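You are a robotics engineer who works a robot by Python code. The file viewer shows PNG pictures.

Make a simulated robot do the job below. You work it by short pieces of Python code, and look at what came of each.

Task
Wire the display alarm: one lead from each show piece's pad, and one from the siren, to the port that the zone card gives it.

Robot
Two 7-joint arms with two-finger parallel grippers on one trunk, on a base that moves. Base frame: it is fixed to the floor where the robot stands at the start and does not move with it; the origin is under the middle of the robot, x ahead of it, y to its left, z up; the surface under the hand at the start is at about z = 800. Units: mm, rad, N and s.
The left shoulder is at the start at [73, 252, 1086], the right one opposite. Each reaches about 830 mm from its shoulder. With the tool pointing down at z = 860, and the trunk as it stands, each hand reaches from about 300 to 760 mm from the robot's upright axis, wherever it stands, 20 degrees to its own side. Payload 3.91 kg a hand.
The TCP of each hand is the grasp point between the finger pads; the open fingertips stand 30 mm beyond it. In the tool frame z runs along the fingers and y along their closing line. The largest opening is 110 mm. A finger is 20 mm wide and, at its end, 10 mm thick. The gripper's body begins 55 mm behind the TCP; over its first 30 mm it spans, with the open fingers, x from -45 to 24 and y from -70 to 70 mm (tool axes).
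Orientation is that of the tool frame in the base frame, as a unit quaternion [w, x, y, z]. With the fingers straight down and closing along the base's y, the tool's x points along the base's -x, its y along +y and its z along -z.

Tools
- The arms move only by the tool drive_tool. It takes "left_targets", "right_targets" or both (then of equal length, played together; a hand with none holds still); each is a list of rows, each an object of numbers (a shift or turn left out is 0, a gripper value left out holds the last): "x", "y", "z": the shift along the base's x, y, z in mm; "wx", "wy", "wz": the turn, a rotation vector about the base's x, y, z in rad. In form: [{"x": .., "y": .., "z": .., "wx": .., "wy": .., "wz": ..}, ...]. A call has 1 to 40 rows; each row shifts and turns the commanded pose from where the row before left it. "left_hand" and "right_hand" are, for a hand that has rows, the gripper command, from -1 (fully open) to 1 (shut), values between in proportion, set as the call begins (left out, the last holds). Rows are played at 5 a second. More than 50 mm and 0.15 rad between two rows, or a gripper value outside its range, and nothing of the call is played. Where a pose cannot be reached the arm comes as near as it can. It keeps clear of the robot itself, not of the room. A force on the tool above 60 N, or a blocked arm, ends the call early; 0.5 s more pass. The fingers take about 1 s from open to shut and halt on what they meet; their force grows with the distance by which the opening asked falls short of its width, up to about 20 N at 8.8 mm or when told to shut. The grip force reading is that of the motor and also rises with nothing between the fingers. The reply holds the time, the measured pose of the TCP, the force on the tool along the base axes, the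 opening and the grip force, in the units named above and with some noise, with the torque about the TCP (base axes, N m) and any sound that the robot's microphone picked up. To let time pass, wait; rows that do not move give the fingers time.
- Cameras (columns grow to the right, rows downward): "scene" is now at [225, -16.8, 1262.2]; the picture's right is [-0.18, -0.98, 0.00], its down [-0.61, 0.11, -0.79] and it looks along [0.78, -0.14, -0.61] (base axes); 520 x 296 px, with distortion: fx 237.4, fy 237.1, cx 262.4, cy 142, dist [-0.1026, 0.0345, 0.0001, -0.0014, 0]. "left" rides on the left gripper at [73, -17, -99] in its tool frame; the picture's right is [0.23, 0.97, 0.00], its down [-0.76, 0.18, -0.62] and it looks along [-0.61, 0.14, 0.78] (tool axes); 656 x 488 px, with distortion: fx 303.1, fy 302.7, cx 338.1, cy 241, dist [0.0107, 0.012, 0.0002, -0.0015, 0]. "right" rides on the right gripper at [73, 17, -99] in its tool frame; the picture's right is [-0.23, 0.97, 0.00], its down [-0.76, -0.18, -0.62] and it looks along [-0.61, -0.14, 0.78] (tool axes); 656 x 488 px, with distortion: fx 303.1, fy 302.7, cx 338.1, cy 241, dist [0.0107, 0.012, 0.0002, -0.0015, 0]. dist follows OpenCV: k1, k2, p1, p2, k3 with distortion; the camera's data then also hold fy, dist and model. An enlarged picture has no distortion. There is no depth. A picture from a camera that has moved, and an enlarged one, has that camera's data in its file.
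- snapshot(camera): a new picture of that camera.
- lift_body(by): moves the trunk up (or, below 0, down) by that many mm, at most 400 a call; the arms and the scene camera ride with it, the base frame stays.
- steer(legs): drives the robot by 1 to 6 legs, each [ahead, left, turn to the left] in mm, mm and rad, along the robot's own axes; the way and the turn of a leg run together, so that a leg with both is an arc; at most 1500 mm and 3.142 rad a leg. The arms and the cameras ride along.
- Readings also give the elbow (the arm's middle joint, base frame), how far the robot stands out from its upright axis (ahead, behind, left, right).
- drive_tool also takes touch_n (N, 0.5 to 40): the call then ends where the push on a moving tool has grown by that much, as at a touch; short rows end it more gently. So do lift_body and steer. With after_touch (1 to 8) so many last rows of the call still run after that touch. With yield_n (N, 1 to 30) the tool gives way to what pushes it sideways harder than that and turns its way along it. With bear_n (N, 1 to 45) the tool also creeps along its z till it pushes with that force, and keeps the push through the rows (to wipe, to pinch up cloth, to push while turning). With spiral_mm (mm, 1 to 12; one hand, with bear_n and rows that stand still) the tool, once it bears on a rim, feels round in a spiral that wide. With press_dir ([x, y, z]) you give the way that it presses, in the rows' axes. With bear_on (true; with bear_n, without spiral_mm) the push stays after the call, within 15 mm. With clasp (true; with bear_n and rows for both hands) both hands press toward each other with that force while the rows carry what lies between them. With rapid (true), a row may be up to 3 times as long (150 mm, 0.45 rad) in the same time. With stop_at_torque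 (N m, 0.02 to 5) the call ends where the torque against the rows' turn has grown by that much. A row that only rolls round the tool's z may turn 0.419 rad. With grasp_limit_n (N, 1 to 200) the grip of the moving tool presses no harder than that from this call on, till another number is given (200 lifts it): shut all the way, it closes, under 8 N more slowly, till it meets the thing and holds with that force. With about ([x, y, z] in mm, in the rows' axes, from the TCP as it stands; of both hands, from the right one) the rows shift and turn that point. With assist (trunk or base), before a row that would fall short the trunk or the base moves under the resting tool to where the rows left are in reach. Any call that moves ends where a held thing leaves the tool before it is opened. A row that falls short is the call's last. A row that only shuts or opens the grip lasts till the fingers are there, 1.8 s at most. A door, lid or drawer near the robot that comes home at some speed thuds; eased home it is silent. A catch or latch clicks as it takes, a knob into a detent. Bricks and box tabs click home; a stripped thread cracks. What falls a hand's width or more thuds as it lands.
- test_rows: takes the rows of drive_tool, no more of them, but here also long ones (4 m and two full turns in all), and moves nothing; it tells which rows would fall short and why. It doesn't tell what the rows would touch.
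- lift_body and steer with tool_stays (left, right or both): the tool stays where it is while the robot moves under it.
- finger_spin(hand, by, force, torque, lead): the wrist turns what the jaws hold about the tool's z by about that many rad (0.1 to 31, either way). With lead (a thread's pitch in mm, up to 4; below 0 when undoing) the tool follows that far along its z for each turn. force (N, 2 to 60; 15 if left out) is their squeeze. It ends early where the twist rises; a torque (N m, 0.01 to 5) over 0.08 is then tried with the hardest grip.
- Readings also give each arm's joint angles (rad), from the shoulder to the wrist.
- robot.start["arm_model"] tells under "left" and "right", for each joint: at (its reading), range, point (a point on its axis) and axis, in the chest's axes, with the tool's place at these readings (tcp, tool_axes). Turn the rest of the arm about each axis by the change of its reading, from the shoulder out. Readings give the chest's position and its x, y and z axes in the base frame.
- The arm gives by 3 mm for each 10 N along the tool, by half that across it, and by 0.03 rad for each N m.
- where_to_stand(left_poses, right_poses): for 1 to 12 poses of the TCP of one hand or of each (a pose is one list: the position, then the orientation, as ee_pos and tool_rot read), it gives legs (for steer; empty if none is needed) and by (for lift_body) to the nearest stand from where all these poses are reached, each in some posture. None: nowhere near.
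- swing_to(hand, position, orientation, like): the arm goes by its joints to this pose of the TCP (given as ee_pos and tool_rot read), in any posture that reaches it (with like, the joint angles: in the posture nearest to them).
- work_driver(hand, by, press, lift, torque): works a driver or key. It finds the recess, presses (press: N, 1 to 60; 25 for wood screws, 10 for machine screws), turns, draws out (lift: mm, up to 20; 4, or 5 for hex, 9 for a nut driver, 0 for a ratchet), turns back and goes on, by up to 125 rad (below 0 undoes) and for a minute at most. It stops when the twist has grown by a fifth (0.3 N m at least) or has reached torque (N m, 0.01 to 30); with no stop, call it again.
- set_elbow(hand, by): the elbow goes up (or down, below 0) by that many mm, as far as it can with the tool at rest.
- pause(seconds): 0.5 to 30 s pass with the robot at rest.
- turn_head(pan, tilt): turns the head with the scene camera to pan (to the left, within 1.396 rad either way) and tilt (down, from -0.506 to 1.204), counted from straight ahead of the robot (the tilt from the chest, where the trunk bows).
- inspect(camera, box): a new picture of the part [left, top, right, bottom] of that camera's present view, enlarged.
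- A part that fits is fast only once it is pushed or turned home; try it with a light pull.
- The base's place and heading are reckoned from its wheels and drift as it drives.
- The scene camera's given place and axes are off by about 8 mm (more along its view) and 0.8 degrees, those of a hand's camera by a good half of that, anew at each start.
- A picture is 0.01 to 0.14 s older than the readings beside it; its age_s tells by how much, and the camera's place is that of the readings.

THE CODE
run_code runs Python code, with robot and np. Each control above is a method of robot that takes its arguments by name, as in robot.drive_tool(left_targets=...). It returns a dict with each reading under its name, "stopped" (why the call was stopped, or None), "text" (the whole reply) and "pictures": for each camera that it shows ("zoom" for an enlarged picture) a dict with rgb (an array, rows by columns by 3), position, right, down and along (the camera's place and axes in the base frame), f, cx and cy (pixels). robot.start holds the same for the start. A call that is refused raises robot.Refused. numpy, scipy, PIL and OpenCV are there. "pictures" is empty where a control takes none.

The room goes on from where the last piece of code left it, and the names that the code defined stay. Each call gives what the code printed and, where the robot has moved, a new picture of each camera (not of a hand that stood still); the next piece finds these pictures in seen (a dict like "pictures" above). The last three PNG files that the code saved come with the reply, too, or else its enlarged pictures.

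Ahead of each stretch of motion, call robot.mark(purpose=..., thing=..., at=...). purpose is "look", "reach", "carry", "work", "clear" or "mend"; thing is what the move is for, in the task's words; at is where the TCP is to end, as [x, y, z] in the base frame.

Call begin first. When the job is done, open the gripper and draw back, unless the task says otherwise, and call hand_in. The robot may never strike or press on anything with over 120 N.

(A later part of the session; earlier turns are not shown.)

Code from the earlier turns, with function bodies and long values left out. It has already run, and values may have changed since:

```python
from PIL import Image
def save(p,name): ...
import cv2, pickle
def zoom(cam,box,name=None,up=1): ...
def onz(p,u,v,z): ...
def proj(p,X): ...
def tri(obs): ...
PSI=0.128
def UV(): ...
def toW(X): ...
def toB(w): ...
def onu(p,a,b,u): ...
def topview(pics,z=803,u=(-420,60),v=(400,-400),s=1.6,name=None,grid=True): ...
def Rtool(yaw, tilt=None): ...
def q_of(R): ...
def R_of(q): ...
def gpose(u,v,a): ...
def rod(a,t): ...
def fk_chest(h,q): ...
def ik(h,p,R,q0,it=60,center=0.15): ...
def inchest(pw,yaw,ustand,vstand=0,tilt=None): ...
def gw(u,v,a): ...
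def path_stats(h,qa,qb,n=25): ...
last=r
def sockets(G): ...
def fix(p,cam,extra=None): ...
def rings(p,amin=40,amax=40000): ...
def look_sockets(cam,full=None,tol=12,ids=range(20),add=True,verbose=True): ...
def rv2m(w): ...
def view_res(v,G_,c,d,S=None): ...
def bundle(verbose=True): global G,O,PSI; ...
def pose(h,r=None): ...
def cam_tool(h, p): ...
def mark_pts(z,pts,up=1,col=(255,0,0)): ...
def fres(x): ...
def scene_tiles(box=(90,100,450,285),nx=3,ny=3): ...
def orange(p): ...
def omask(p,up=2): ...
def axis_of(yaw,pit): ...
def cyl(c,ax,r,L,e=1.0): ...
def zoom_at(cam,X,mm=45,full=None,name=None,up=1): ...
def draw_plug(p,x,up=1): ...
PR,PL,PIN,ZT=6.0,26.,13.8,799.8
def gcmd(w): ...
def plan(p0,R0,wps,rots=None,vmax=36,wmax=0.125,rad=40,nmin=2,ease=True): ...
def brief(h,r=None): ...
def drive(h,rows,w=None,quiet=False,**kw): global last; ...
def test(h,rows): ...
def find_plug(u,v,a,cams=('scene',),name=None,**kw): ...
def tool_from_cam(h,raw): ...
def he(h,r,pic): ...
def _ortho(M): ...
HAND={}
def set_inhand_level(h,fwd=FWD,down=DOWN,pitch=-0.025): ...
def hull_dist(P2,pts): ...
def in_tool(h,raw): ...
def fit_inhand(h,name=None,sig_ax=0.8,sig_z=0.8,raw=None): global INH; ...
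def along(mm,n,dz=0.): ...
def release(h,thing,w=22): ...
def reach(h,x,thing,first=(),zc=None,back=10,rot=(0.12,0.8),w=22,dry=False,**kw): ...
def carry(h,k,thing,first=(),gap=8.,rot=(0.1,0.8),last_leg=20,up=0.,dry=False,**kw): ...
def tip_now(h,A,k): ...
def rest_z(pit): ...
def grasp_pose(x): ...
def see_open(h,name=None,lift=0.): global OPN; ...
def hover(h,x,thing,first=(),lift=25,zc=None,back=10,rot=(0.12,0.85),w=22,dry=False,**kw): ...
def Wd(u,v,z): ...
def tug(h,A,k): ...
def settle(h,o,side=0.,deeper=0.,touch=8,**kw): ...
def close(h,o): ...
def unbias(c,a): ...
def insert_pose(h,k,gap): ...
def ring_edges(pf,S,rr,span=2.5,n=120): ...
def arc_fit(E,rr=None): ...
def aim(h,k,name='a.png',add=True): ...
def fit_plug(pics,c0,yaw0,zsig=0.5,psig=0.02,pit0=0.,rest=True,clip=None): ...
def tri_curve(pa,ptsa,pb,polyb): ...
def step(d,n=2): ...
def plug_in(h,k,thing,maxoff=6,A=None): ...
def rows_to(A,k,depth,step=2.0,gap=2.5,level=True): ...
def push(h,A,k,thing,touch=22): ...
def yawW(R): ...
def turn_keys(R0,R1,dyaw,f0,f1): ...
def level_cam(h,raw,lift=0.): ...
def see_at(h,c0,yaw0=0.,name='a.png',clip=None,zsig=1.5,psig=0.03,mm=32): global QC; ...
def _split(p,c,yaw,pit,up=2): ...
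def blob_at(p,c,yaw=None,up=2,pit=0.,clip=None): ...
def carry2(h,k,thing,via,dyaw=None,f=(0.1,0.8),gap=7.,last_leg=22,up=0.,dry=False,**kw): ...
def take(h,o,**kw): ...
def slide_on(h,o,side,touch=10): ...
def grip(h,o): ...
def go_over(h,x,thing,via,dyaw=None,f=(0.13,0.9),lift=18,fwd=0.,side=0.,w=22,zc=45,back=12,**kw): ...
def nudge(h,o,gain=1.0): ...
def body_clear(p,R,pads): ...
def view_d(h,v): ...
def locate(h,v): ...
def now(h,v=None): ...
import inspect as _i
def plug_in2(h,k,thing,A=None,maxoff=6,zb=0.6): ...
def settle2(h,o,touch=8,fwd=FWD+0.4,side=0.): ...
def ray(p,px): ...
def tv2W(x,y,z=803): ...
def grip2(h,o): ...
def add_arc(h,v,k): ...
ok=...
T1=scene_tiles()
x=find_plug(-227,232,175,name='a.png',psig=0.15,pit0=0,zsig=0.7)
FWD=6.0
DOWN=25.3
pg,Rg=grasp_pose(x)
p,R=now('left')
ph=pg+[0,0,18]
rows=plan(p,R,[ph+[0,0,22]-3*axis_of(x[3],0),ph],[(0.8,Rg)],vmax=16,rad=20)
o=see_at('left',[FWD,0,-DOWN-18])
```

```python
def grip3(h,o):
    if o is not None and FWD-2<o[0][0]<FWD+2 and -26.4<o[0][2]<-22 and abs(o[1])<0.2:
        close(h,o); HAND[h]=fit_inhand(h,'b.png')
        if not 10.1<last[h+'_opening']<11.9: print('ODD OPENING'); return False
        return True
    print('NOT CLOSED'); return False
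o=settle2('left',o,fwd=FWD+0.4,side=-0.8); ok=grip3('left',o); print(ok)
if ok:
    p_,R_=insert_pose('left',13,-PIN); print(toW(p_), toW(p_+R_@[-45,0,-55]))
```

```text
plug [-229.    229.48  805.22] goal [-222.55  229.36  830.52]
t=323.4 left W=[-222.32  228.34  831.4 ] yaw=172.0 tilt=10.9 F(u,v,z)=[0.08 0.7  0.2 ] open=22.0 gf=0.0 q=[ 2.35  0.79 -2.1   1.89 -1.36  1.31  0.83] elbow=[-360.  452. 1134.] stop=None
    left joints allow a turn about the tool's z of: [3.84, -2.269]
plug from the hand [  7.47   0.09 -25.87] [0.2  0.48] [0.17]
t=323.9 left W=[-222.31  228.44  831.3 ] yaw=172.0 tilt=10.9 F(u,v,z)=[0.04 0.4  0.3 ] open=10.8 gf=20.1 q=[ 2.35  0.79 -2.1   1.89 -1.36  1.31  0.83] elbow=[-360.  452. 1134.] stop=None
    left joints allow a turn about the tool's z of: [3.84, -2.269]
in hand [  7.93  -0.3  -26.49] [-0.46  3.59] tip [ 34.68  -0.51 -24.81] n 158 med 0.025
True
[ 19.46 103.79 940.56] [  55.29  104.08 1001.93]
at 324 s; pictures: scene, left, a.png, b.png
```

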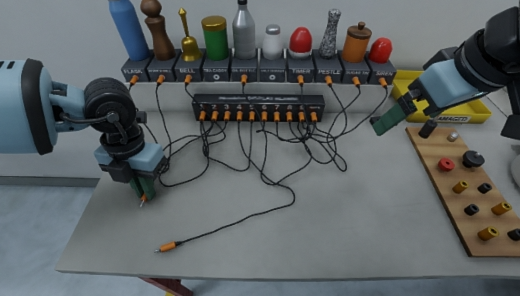

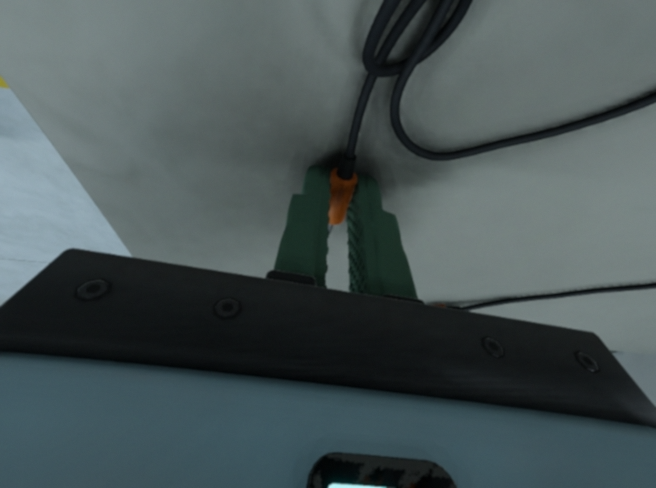

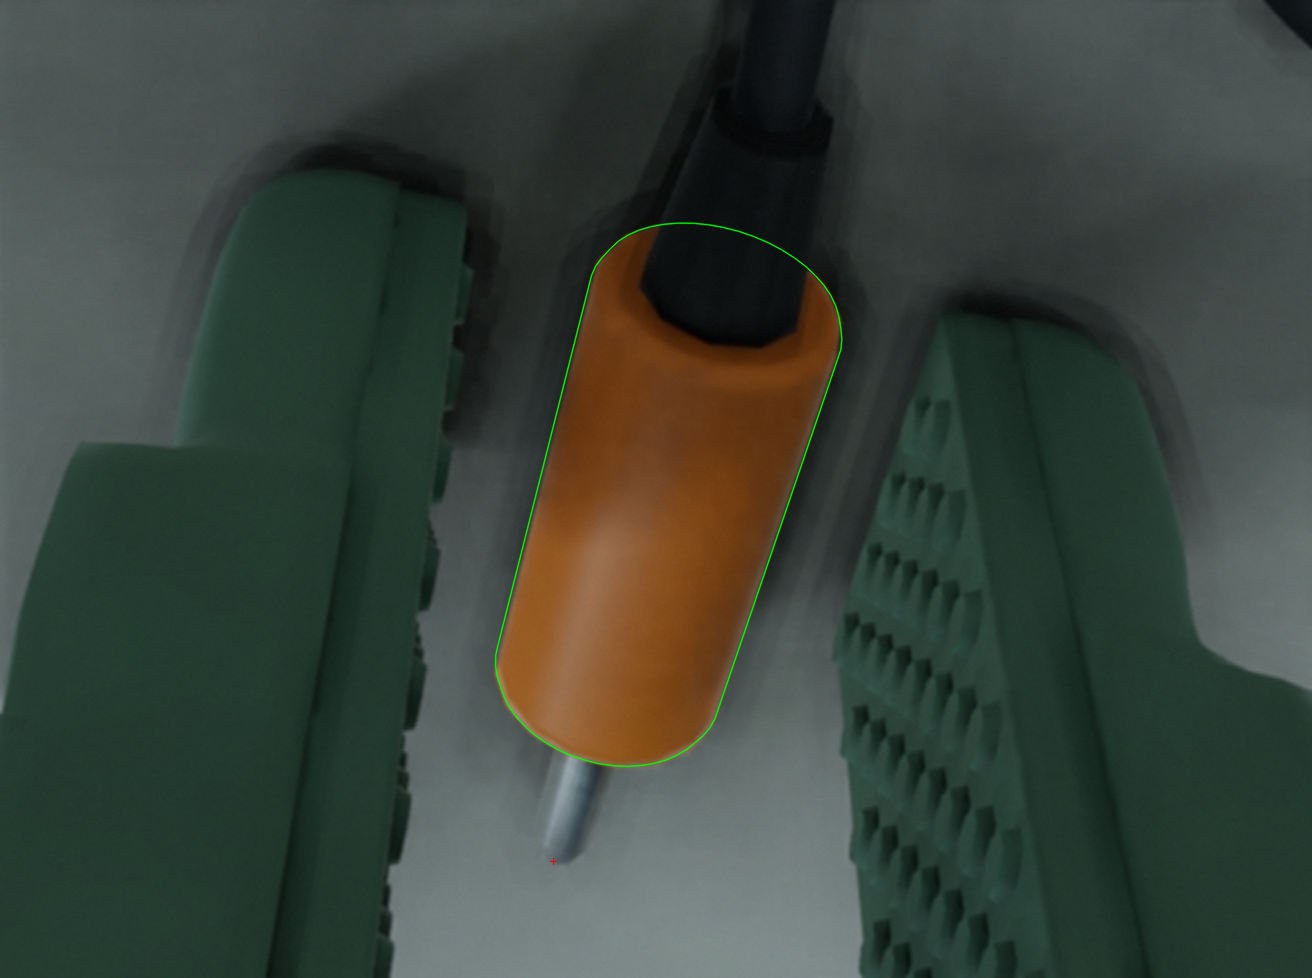

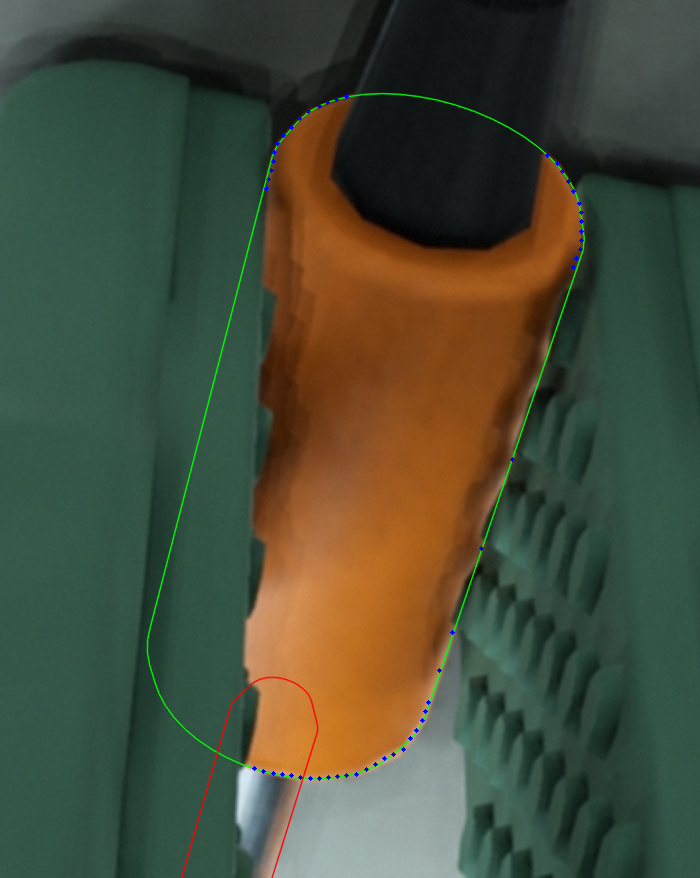

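```python
p,R=now('left'); pi_,Ri=insert_pose('left',13,8)
robot.mark(purpose='carry',thing='tea caddy lead, second plug to its pad',at=insert_pose('left',13,-PIN)[0].tolist())
rows=plan(p,R,[p+Wd(2,-1,35),toB([-205,208,912])],[(0.3,R),(1.0,Rtool(np.radians(135)+PSI))],vmax=14,rad=25)
print(len(rows),robot.test_rows(left_targets=rows)['text'])
drive('left',rows,touch_n=4)
if last['left_opening']>9: HAND['left']=fit_inhand('left','b.png')
zoom_at('scene',toB([-150,190,850]),120,name='c.png',up=2.4);
```

```text
8 every row is in reach
t=327.8 left W=[-207.4  208.4  911.8] yaw=134.8 tilt=10.8 F(u,v,z)=[-0.22 -0.18  0.2 ] open=10.8 gf=19.7 q=[ 2.46  0.72 -1.99  1.89 -1.32  1.51  0.27] elbow=[-354.  431. 1168.] stop=None
    left joints allow a turn about the tool's z of: [3.316, -2.793]
in hand [  7.46  -0.68 -27.72] [0.13 7.35] tip [ 34.04  -0.61 -24.29] n 137 med 0.058
at 328 s; pictures: scene, left, b.png, c.png
```

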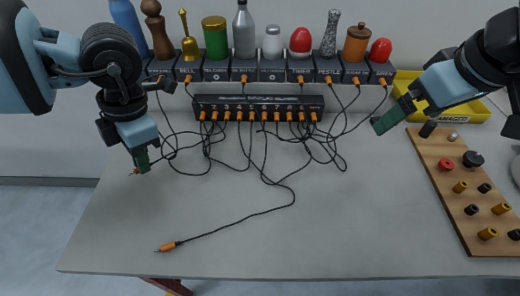

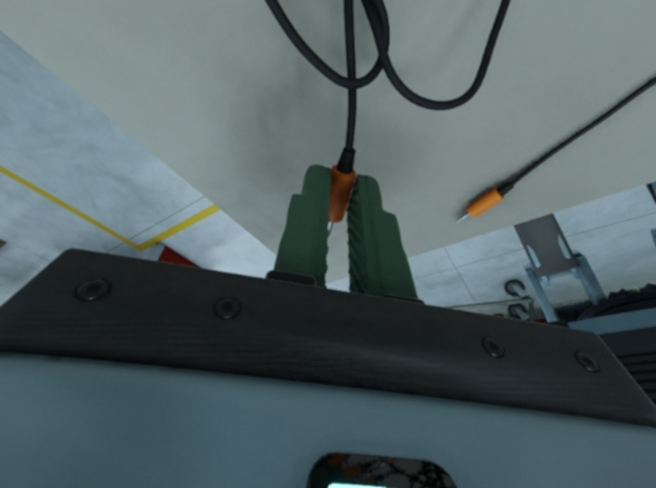

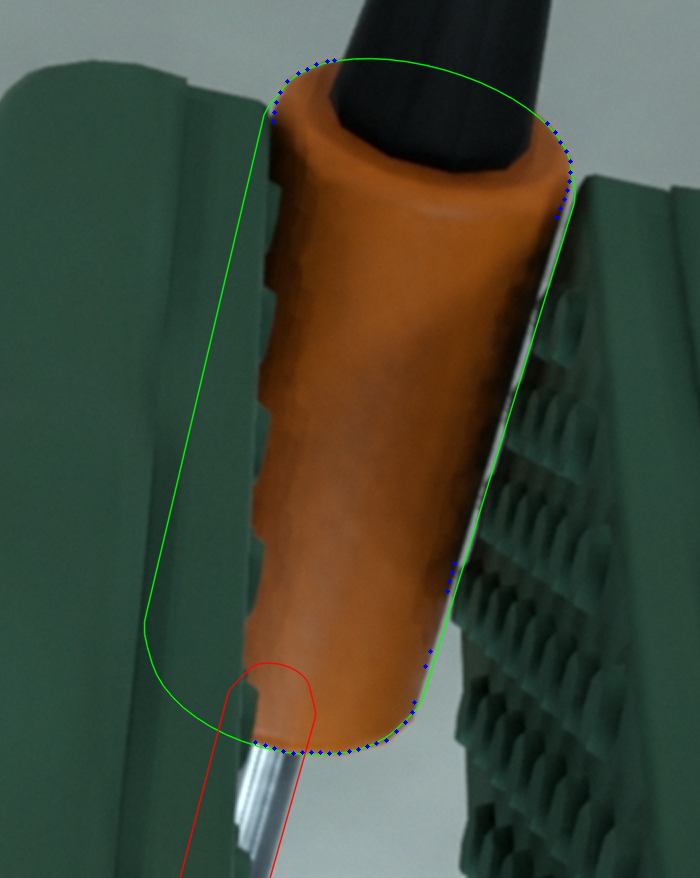

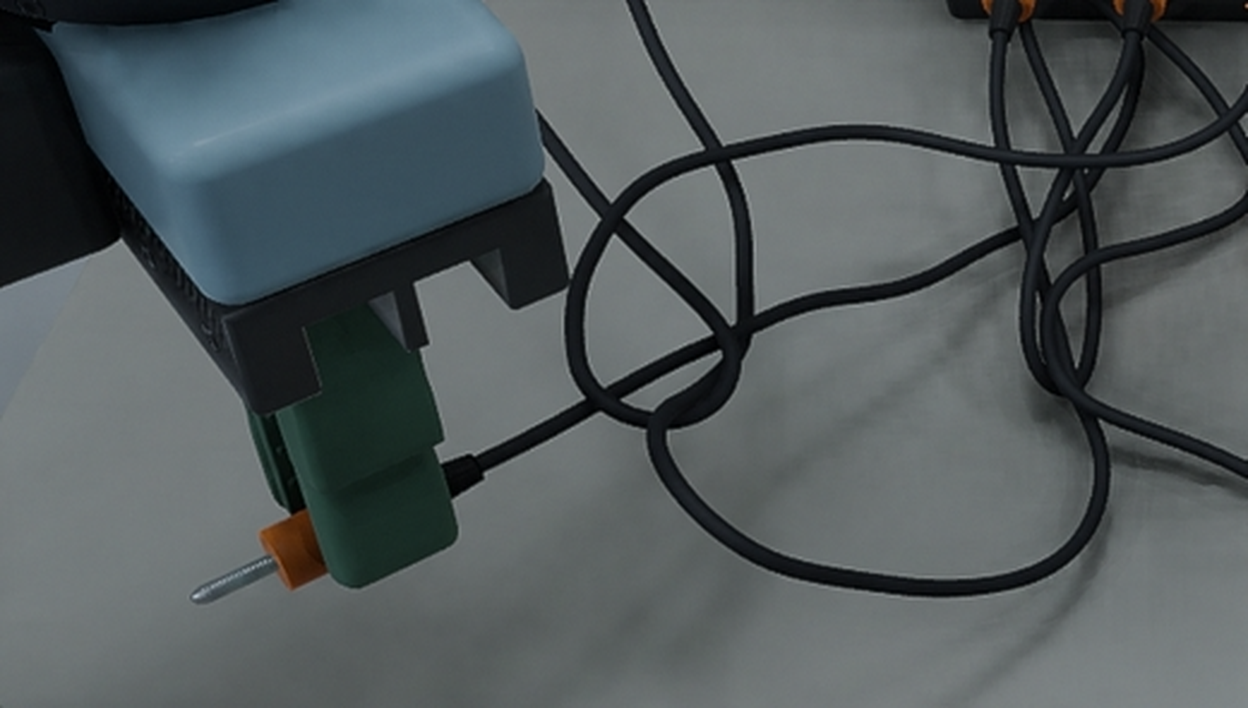

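```python
for i in range(3): HAND['left']=fit_inhand('left','b.png',sig_ax=2,sig_z=2)
p,R=now('left'); c,a=HAND['left']
q=zoom_at('scene',p+R@c,30)
out=cv2.resize(np.asarray(q['rgb']).astype(np.uint8),None,fx=2,fy=2,interpolation=cv2.INTER_CUBIC)
for P,col in ((cyl(p+R@c,R@a,PR,PL,1.3),(0,255,0)),(cyl(p+R@(c+a*(PL/2+PIN/2)),R@a,1.9,PIN,1.7),(255,0,0))):
    cv2.polylines(out,[cv2.convexHull((proj(q,P)*2).astype(np.int32))],True,col,1,cv2.LINE_AA)
F=np.array([[s,t,z] for t in (5.4,15.4) for s,z in ((-10,10),(-10,30),(10,30),(10,10))])
for k in (0,4): cv2.polylines(out,[(proj(q,p+F[k:k+4]@R.T)*2).astype(np.int32)],False,(0,255,255),1,cv2.LINE_AA)
Image.fromarray(out).save('a.png'); print('tool frame',c,a)
```

```text
in hand [  9.13  -0.44 -29.82] [-0.87 13.21] tip [ 35.22  -0.83 -23.7 ] n 133 med 0.057
in hand [  9.7   -0.37 -30.55] [-1.36 16.28] tip [ 35.42  -0.98 -23.03] n 135 med 0.051
in hand [  9.82  -0.36 -30.7 ] [-1.49 17.06] tip [ 35.43  -1.03 -22.83] n 134 med 0.048
tool frame [-3.78 -0.36 32.01] [-0.99 -0.02 -0.11]
at 328 s; pictures: b.png, a.png
```

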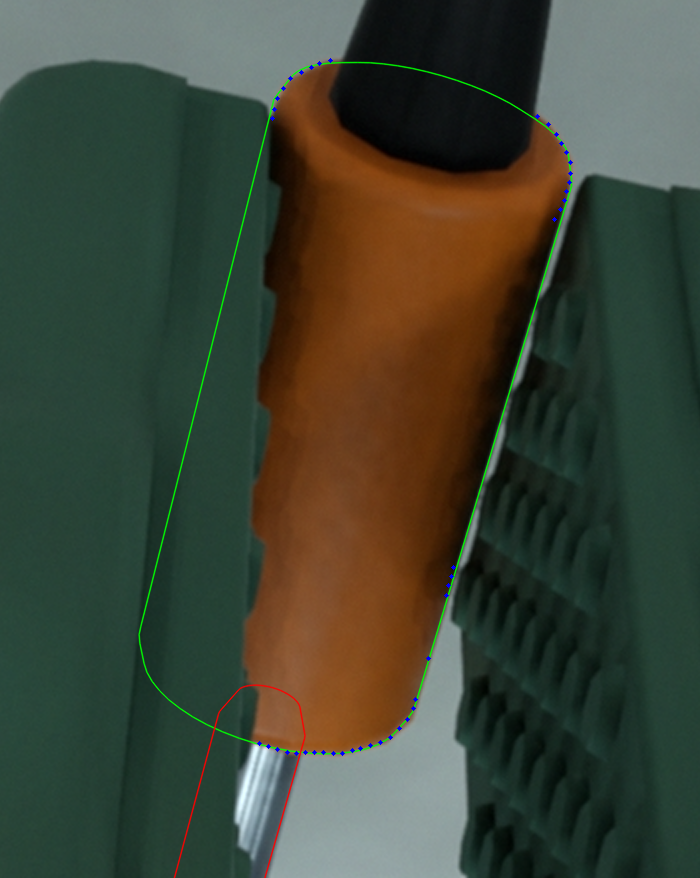

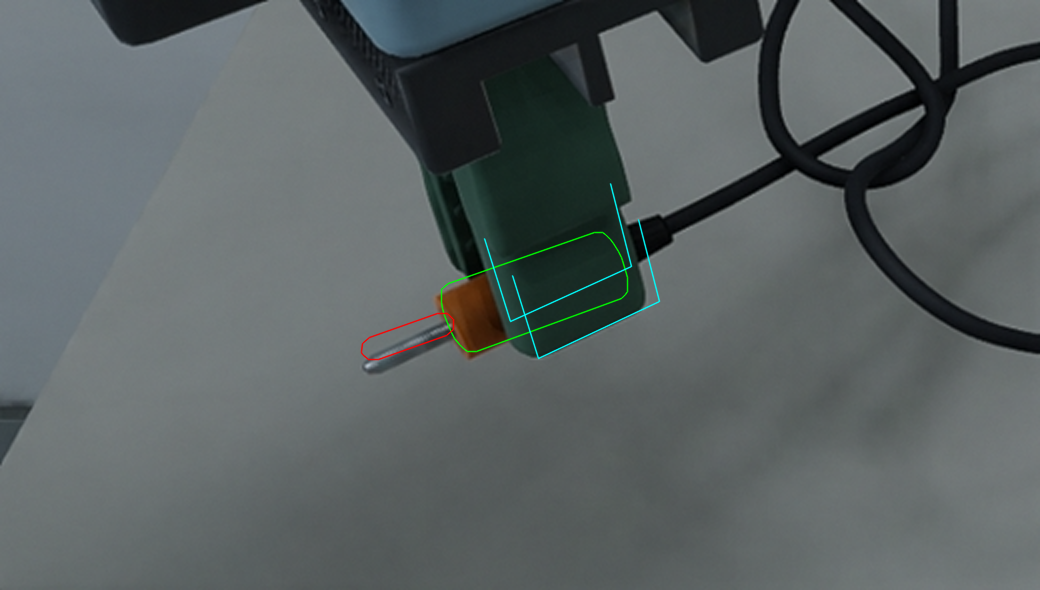

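```python
p,R=now('left'); goal=toB([-305,272,842.5]); Rn=Rtool(np.radians(146)+PSI)
rows=plan(p,R,[toB([-238,230,858]),goal+[0,0,6]-12*axis_of(np.radians(146)+PSI,0),goal],[(0.6,Rn)],vmax=12,rad=25)
print(len(rows),robot.test_rows(left_targets=rows)['text'])
robot.mark(purpose='mend',thing='tea caddy lead: draw slack through the loop and regrip',at=goal.tolist())
drive('left',rows,touch_n=5)
if last['left_opening']>9: HAND['left']=fit_inhand('left','b.png',sig_ax=2,sig_z=2)
T1=scene_tiles(); topview(T1,z=803,u=(-400,60),v=(380,-180),s=2.2,name='c.png');
```

```text
13 every row is in reach
t=334.1 left W=[-303.04  273.98  840.7 ] yaw=146.2 tilt=10.7 F(u,v,z)=[ 0.65 -0.47 -0.3 ] open=10.8 gf=19.9 q=[ 2.45  1.03 -2.16  2.24 -1.52  1.4   0.53] elbow=[-420.  503. 1129.] stop=None
    left joints allow a turn about the tool's z of: [3.491, -2.443]
in hand [  9.44  -0.41 -30.3 ] [-1.42 16.52] tip [ 35.13  -1.04 -22.68] n 144 med 0.034
at 334 s; pictures: scene, left, b.png, c.png
```

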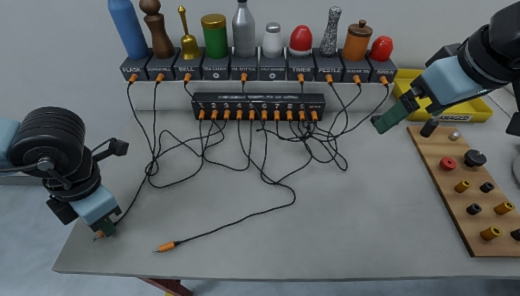

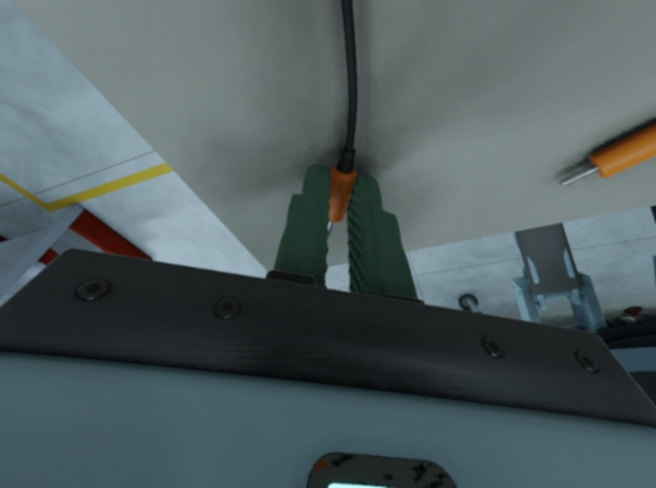

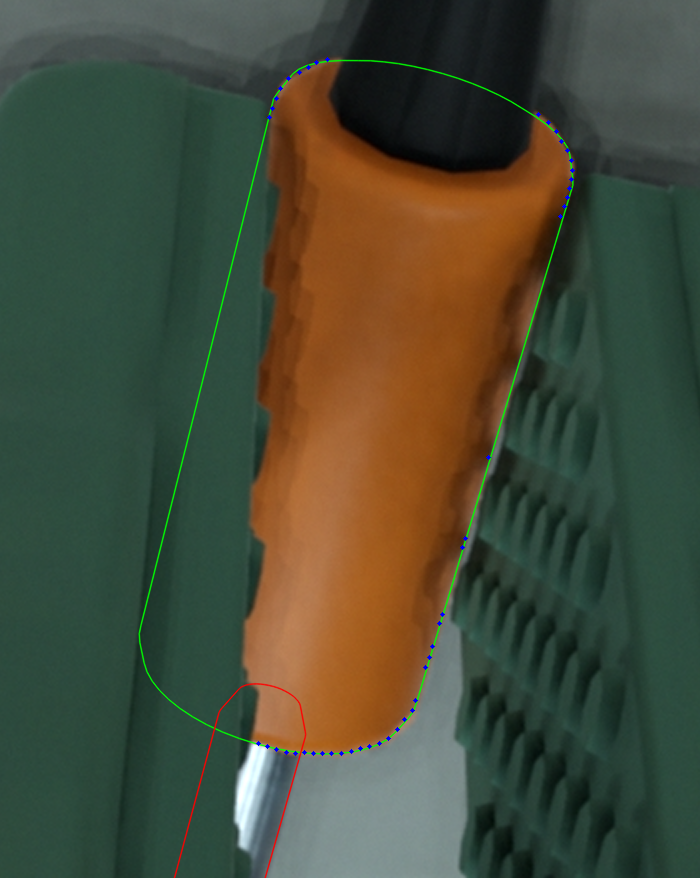

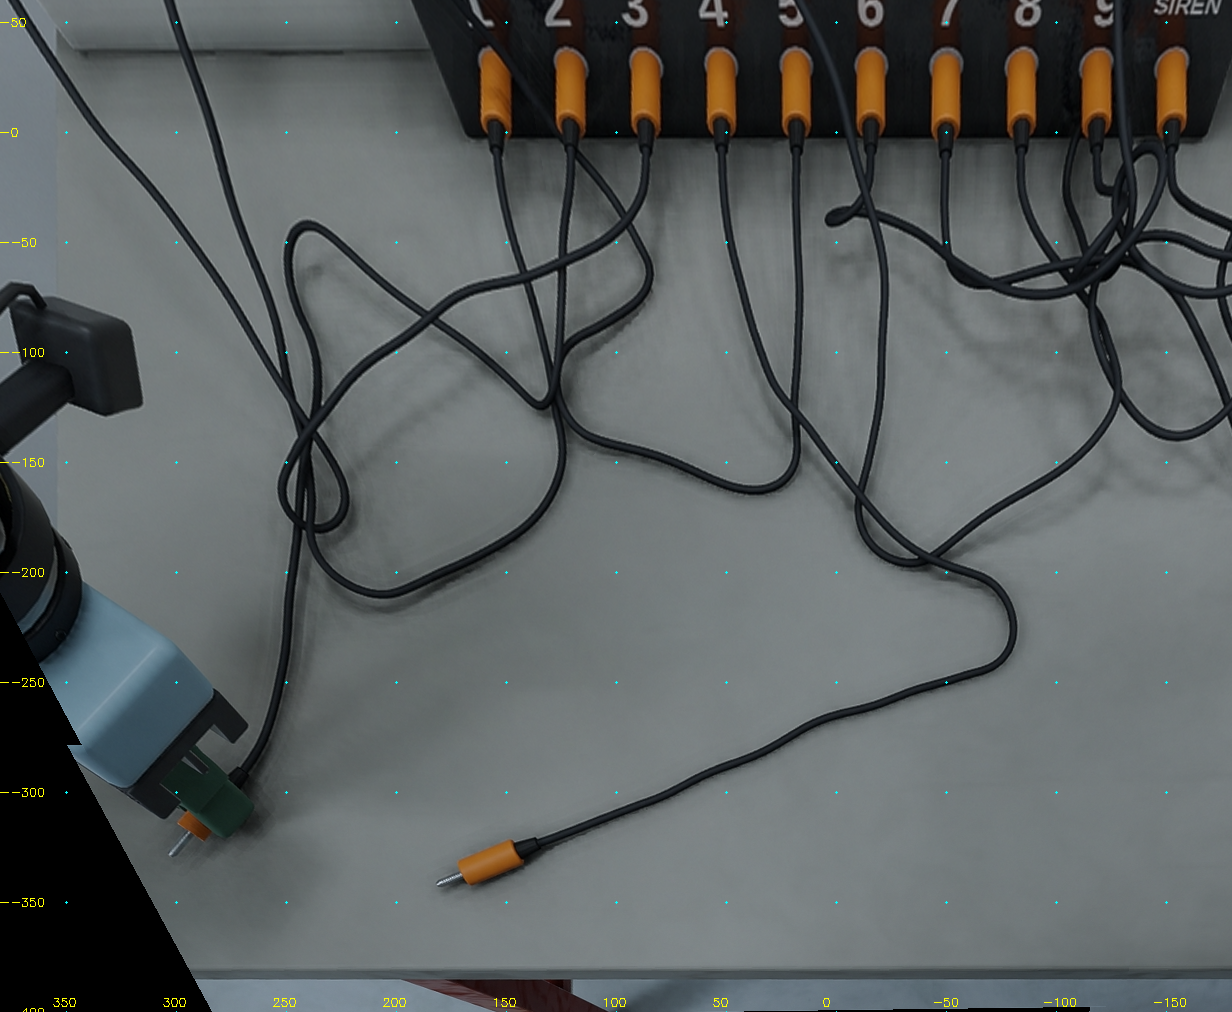

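```python
p,R=now('left'); goal=toB([-305,262,840]); Rn=Rtool(np.radians(168)+PSI)
rows=plan(p,R,[goal],[(1.0,Rn)],vmax=8)
drive('left',rows)
drive('left',[dict(x=0.)]*2,w=22)
o=see_at('left',[8,0,-34.],psig=0.05,zsig=2.5)
```

```text
t=335.3 left W=[-304.97  263.73  841.7 ] yaw=167.7 tilt=10.8 F(u,v,z)=[-0.36 -0.56  0.4 ] open=10.8 gf=20.5 q=[ 2.41  1.04 -2.14  2.22 -1.48  1.36  0.87] elbow=[-425.  506. 1128.] stop=None
    left joints allow a turn about the tool's z of: [3.84, -2.094]
t=336.1 left W=[-305.    264.34  841.2 ] yaw=167.7 tilt=10.8 F(u,v,z)=[ 0.11  0.09 -0.6 ] open=21.8 gf=0.0 q=[ 2.41  1.04 -2.14  2.22 -1.48  1.36  0.87] elbow=[-425.  506. 1128.] stop=None
    left joints allow a turn about the tool's z of: [3.84, -2.094]
plug from the hand [  1.53  -2.37 -36.06] [1.79 0.87] [0.16]
at 336 s; pictures: scene, left, a.png
```

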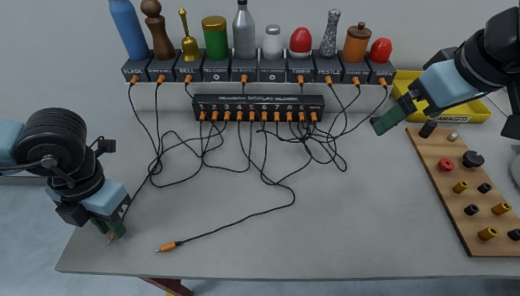

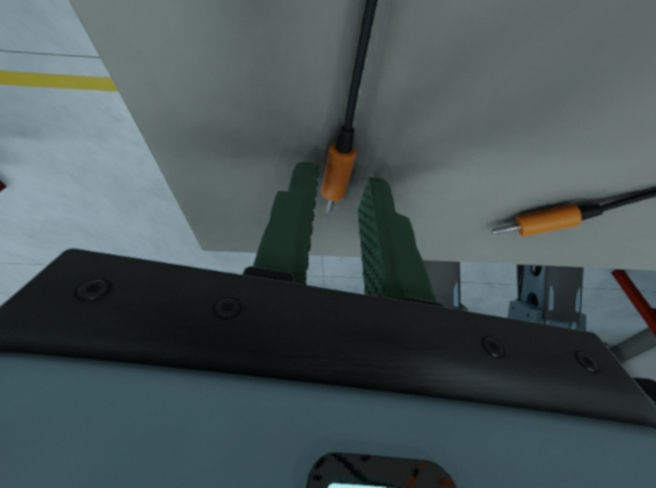

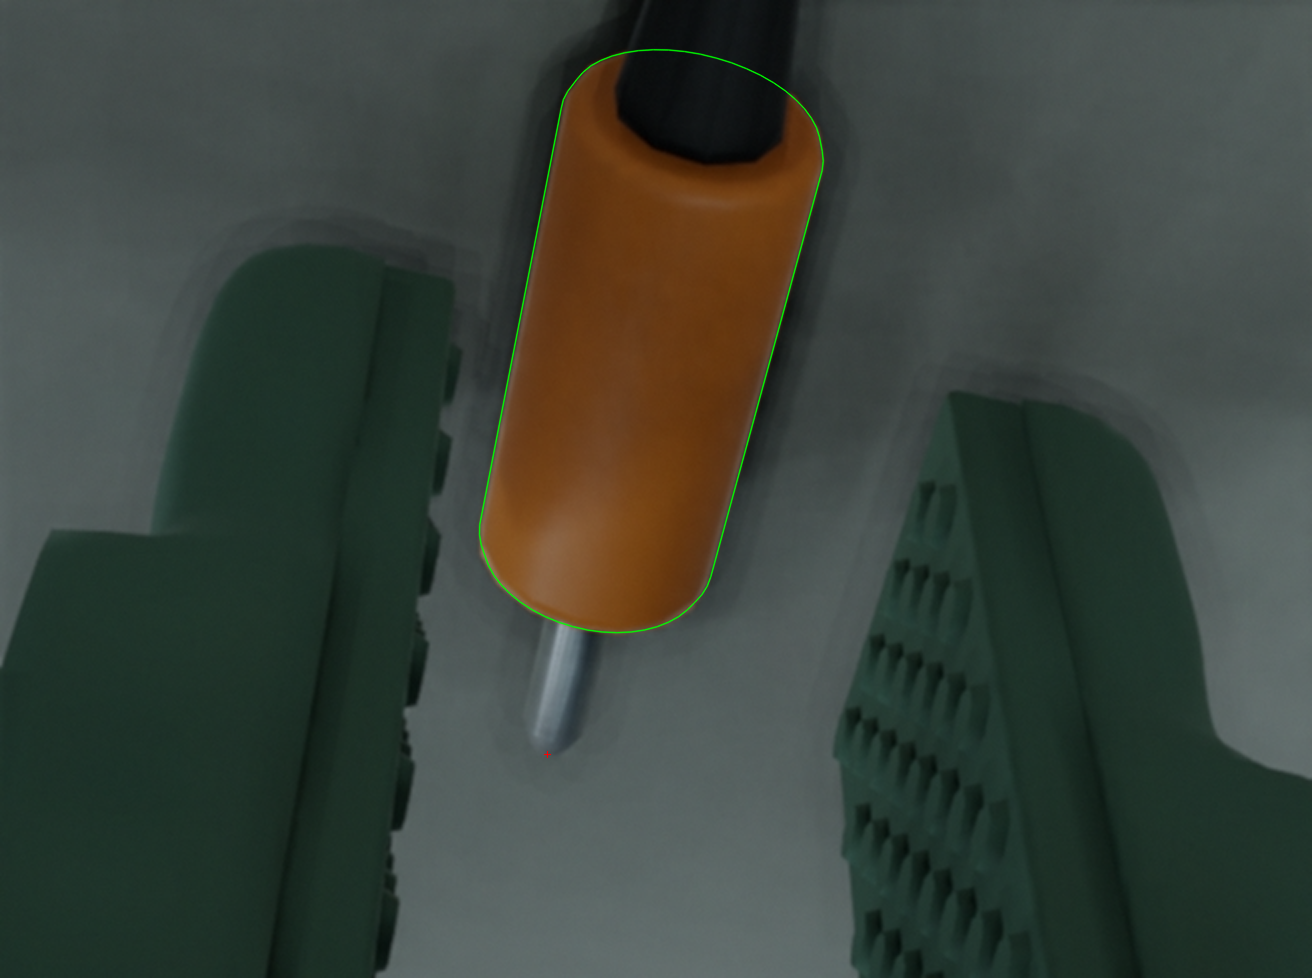

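```python
o2=(o[0]+np.array([0,0,-0.5]),o[1],o[2])
o=settle2('left',o2,fwd=FWD+0.2,side=0.9); ok=grip3('left',o); print(ok)
if ok:
    p_,R_=insert_pose('left',13,-PIN); print(toW(p_), toW(p_+R_@[-45,0,-55]))
```

```text
plug [-305.88  266.89  804.63] goal [-299.96  264.84  829.93]
t=337.0 left W=[-301.6   264.17  831.2 ] yaw=169.4 tilt=11.1 F(u,v,z)=[ 0.08 -0.21  2.8 ] open=21.8 gf=0.2 q=[ 2.38  1.03 -2.14  2.19 -1.49  1.34  0.88] elbow=[-417.  503. 1123.] stop=None
    left joints allow a turn about the tool's z of: [3.84, -2.094]
plug from the hand [  4.98  -0.62 -25.81] [-0.16  0.28] [0.17]
t=337.9 left W=[-301.95  264.61  831.2 ] yaw=169.4 tilt=11.1 F(u,v,z)=[ 0.05 -1.41  3.2 ] open=11.0 gf=20.2 q=[ 2.38  1.03 -2.14  2.19 -1.49  1.34  0.88] elbow=[-417.  503. 1123.] stop=None
    left joints allow a turn about the tool's z of: [3.84, -2.094]
in hand [  5.81  -0.4  -26.12] [-1.01  2.58] tip [ 32.58  -0.88 -24.91] n 154 med 0.031
True
[ 21.09 103.85 940.02] [  55.83  104.47 1002.01]
at 338 s; pictures: scene, left, a.png, b.png
```

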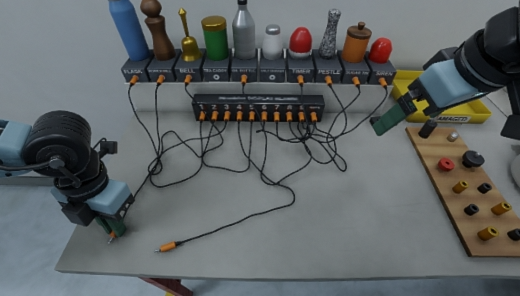

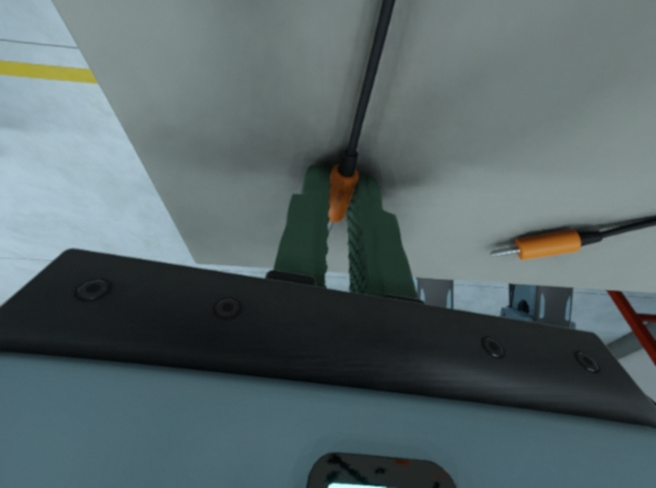

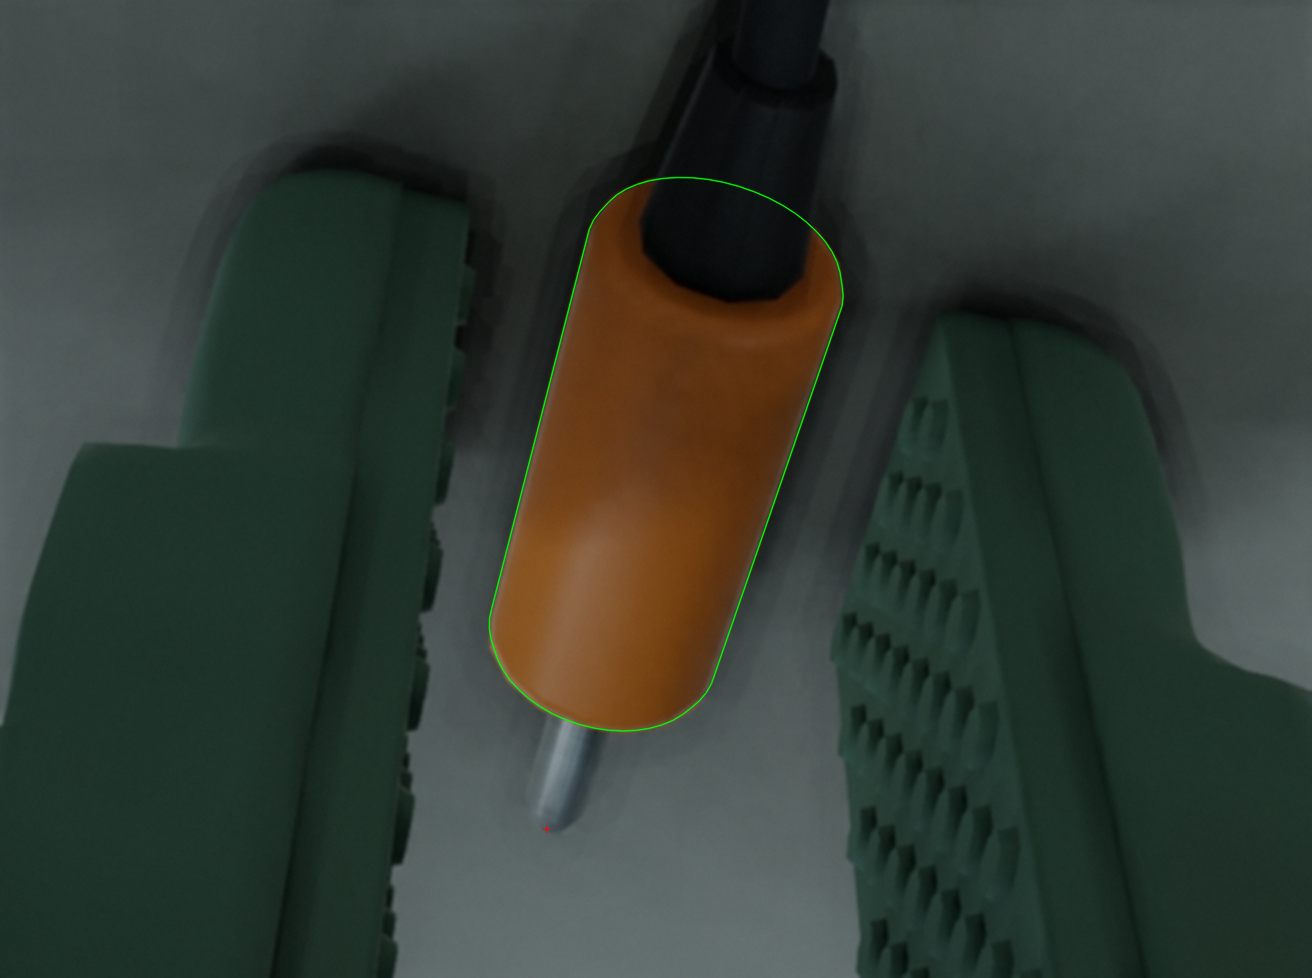

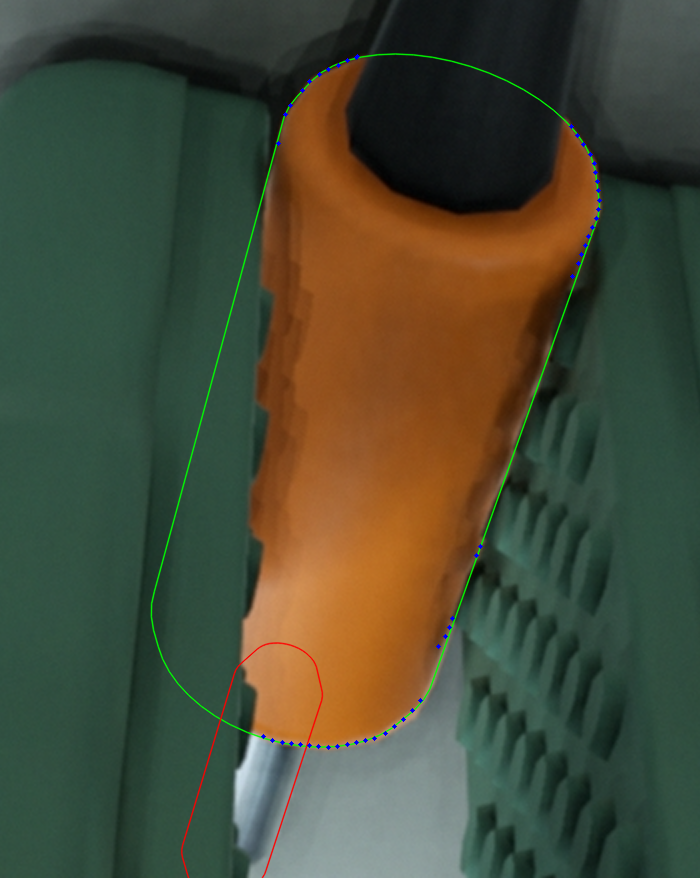

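```python
p,R=now('left'); Rm=Rtool(np.radians(45)+PSI)
robot.mark(purpose='carry',thing='tea caddy lead, second plug to its pad',at=insert_pose('left',13,-PIN)[0].tolist())
rows=plan(p,R,[p+Wd(6,-2,40),toB([-262,215,905]),toB([-195,150,932])],turn_keys(R,Rm,np.radians(45-169),0.15,1.0),vmax=20,rad=30)
print(len(rows),robot.test_rows(left_targets=rows)['text'])
drive('left',rows)
if last['left_opening']>9:
    for i in range(2): HAND['left']=fit_inhand('left','b.png',sig_ax=1.2,sig_z=1.2)
T1=scene_tiles(); topview(T1,z=803,u=(-400,60),v=(380,-180),s=2.2,name='c.png');
```

```text
20 every row is in reach
t=342.4 left W=[-196.23  150.54  929.7 ] yaw=45.1 tilt=11.1 F(u,v,z)=[-0.09  1.02  0.  ] open=10.9 gf=20.2 q=[ 2.48  0.63 -1.91  2.   -1.51  1.44 -1.04] elbow=[-338.  406. 1177.] stop=None
    left joints allow a turn about the tool's z of: [1.92, -4.014]
in hand [  6.28  -0.34 -26.85] [-0.83  4.87] tip [ 32.98  -0.72 -24.57] n 161 med 0.024
in hand [  6.51  -0.29 -27.14] [-0.88  5.5 ] tip [ 33.18  -0.7  -24.57] n 156 med 0.024
at 342 s; pictures: scene, left, b.png, c.png
```

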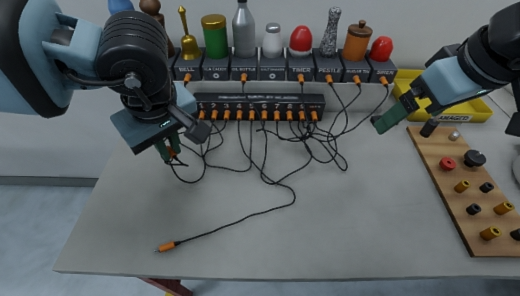

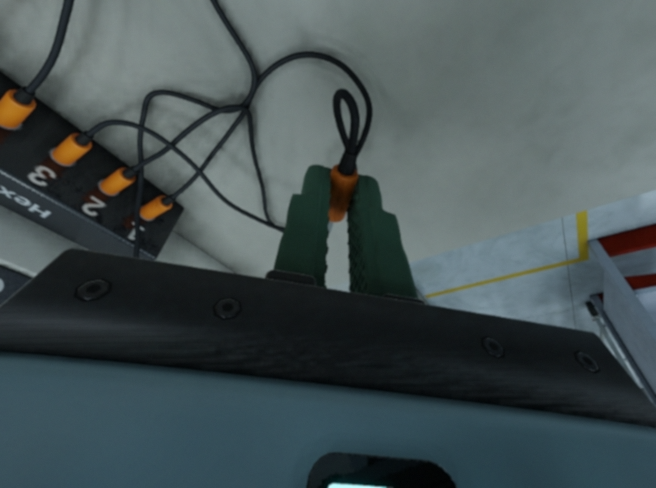

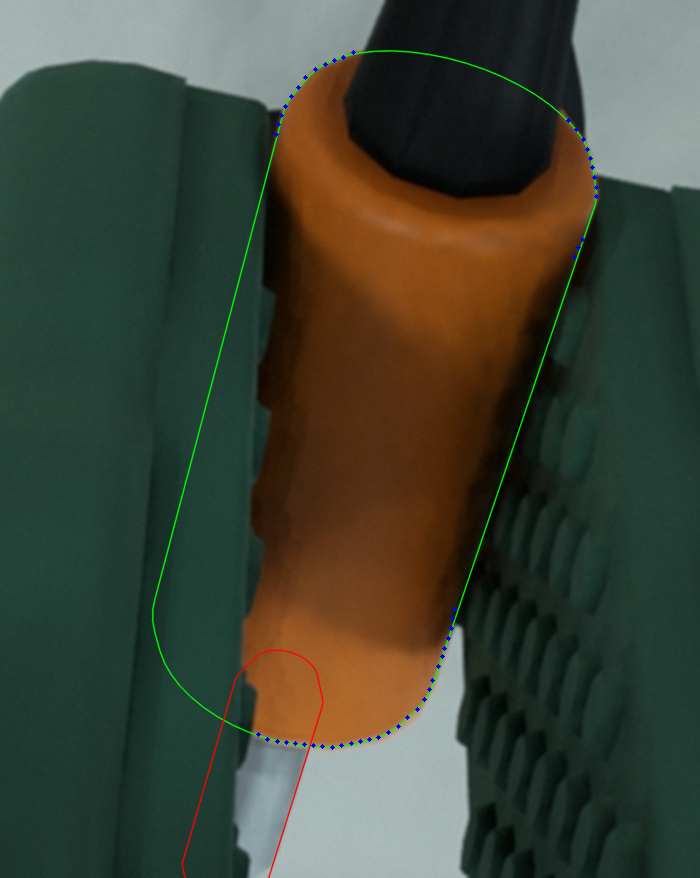

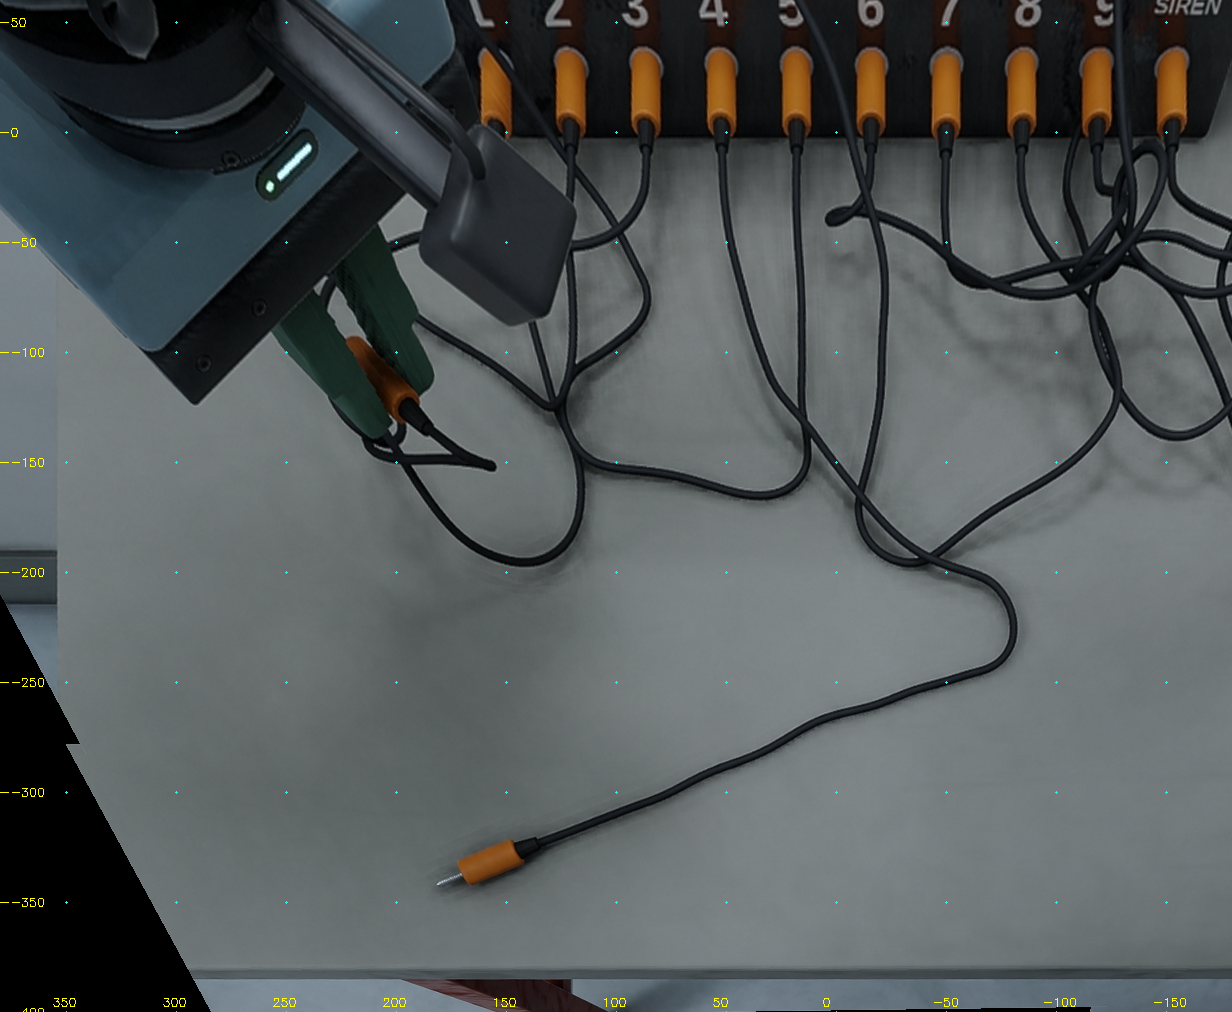

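```python
p_,R_=insert_pose('left',13,-PIN); print(toW(p_), toW(p_+R_@[-45,0,-55]), np.degrees(np.arccos(-R_[2,2])))
ok=carry2('left',13,'tea caddy lead, second plug to its pad',[[-115,113,940]],dyaw=np.radians(-44),f=(0.0,0.55),vmax=20)
if ok:
    A=aim('left',13)
T1=scene_tiles(); topview(T1,z=803,u=(-400,60),v=(380,-180),s=2.2,name='c.png');
```

```text
[ 21.83 103.77 941.36] [  59.68  104.34 1001.49] 7.097119209213291
t=345.3 left W=[  1.54 103.56 941.4 ] yaw=0.5 tilt=6.8 F(u,v,z)=[-0.67 -0.63 -0.7 ] open=11.0 gf=19.9 q=[ 2.27  0.21 -1.77  0.94 -1.42  1.45 -2.44] elbow=[-274.  276. 1135.] stop=None
    left joints allow a turn about the tool's z of: [0.524, -5.585]
aim [  0.03 103.77 941.36]
arc [ 0.2  -0.42] 24 of 24
in hand [  6.4   -0.37 -27.04] [-1.14  5.97] tip [ 33.05  -0.9  -24.25] n 142 med 0.023
view corr [ 3.62 -0.84  0.5 ] [ 0.02 -0.01 -0.1 ] rms 0.012 n 2
tip-socket [-6.65  1.68 -0.26] axis yaw,pitch [-0.44  0.23] rings [15, 13]
at 345 s; pictures: scene, left, d.png, a.png, c.png
```

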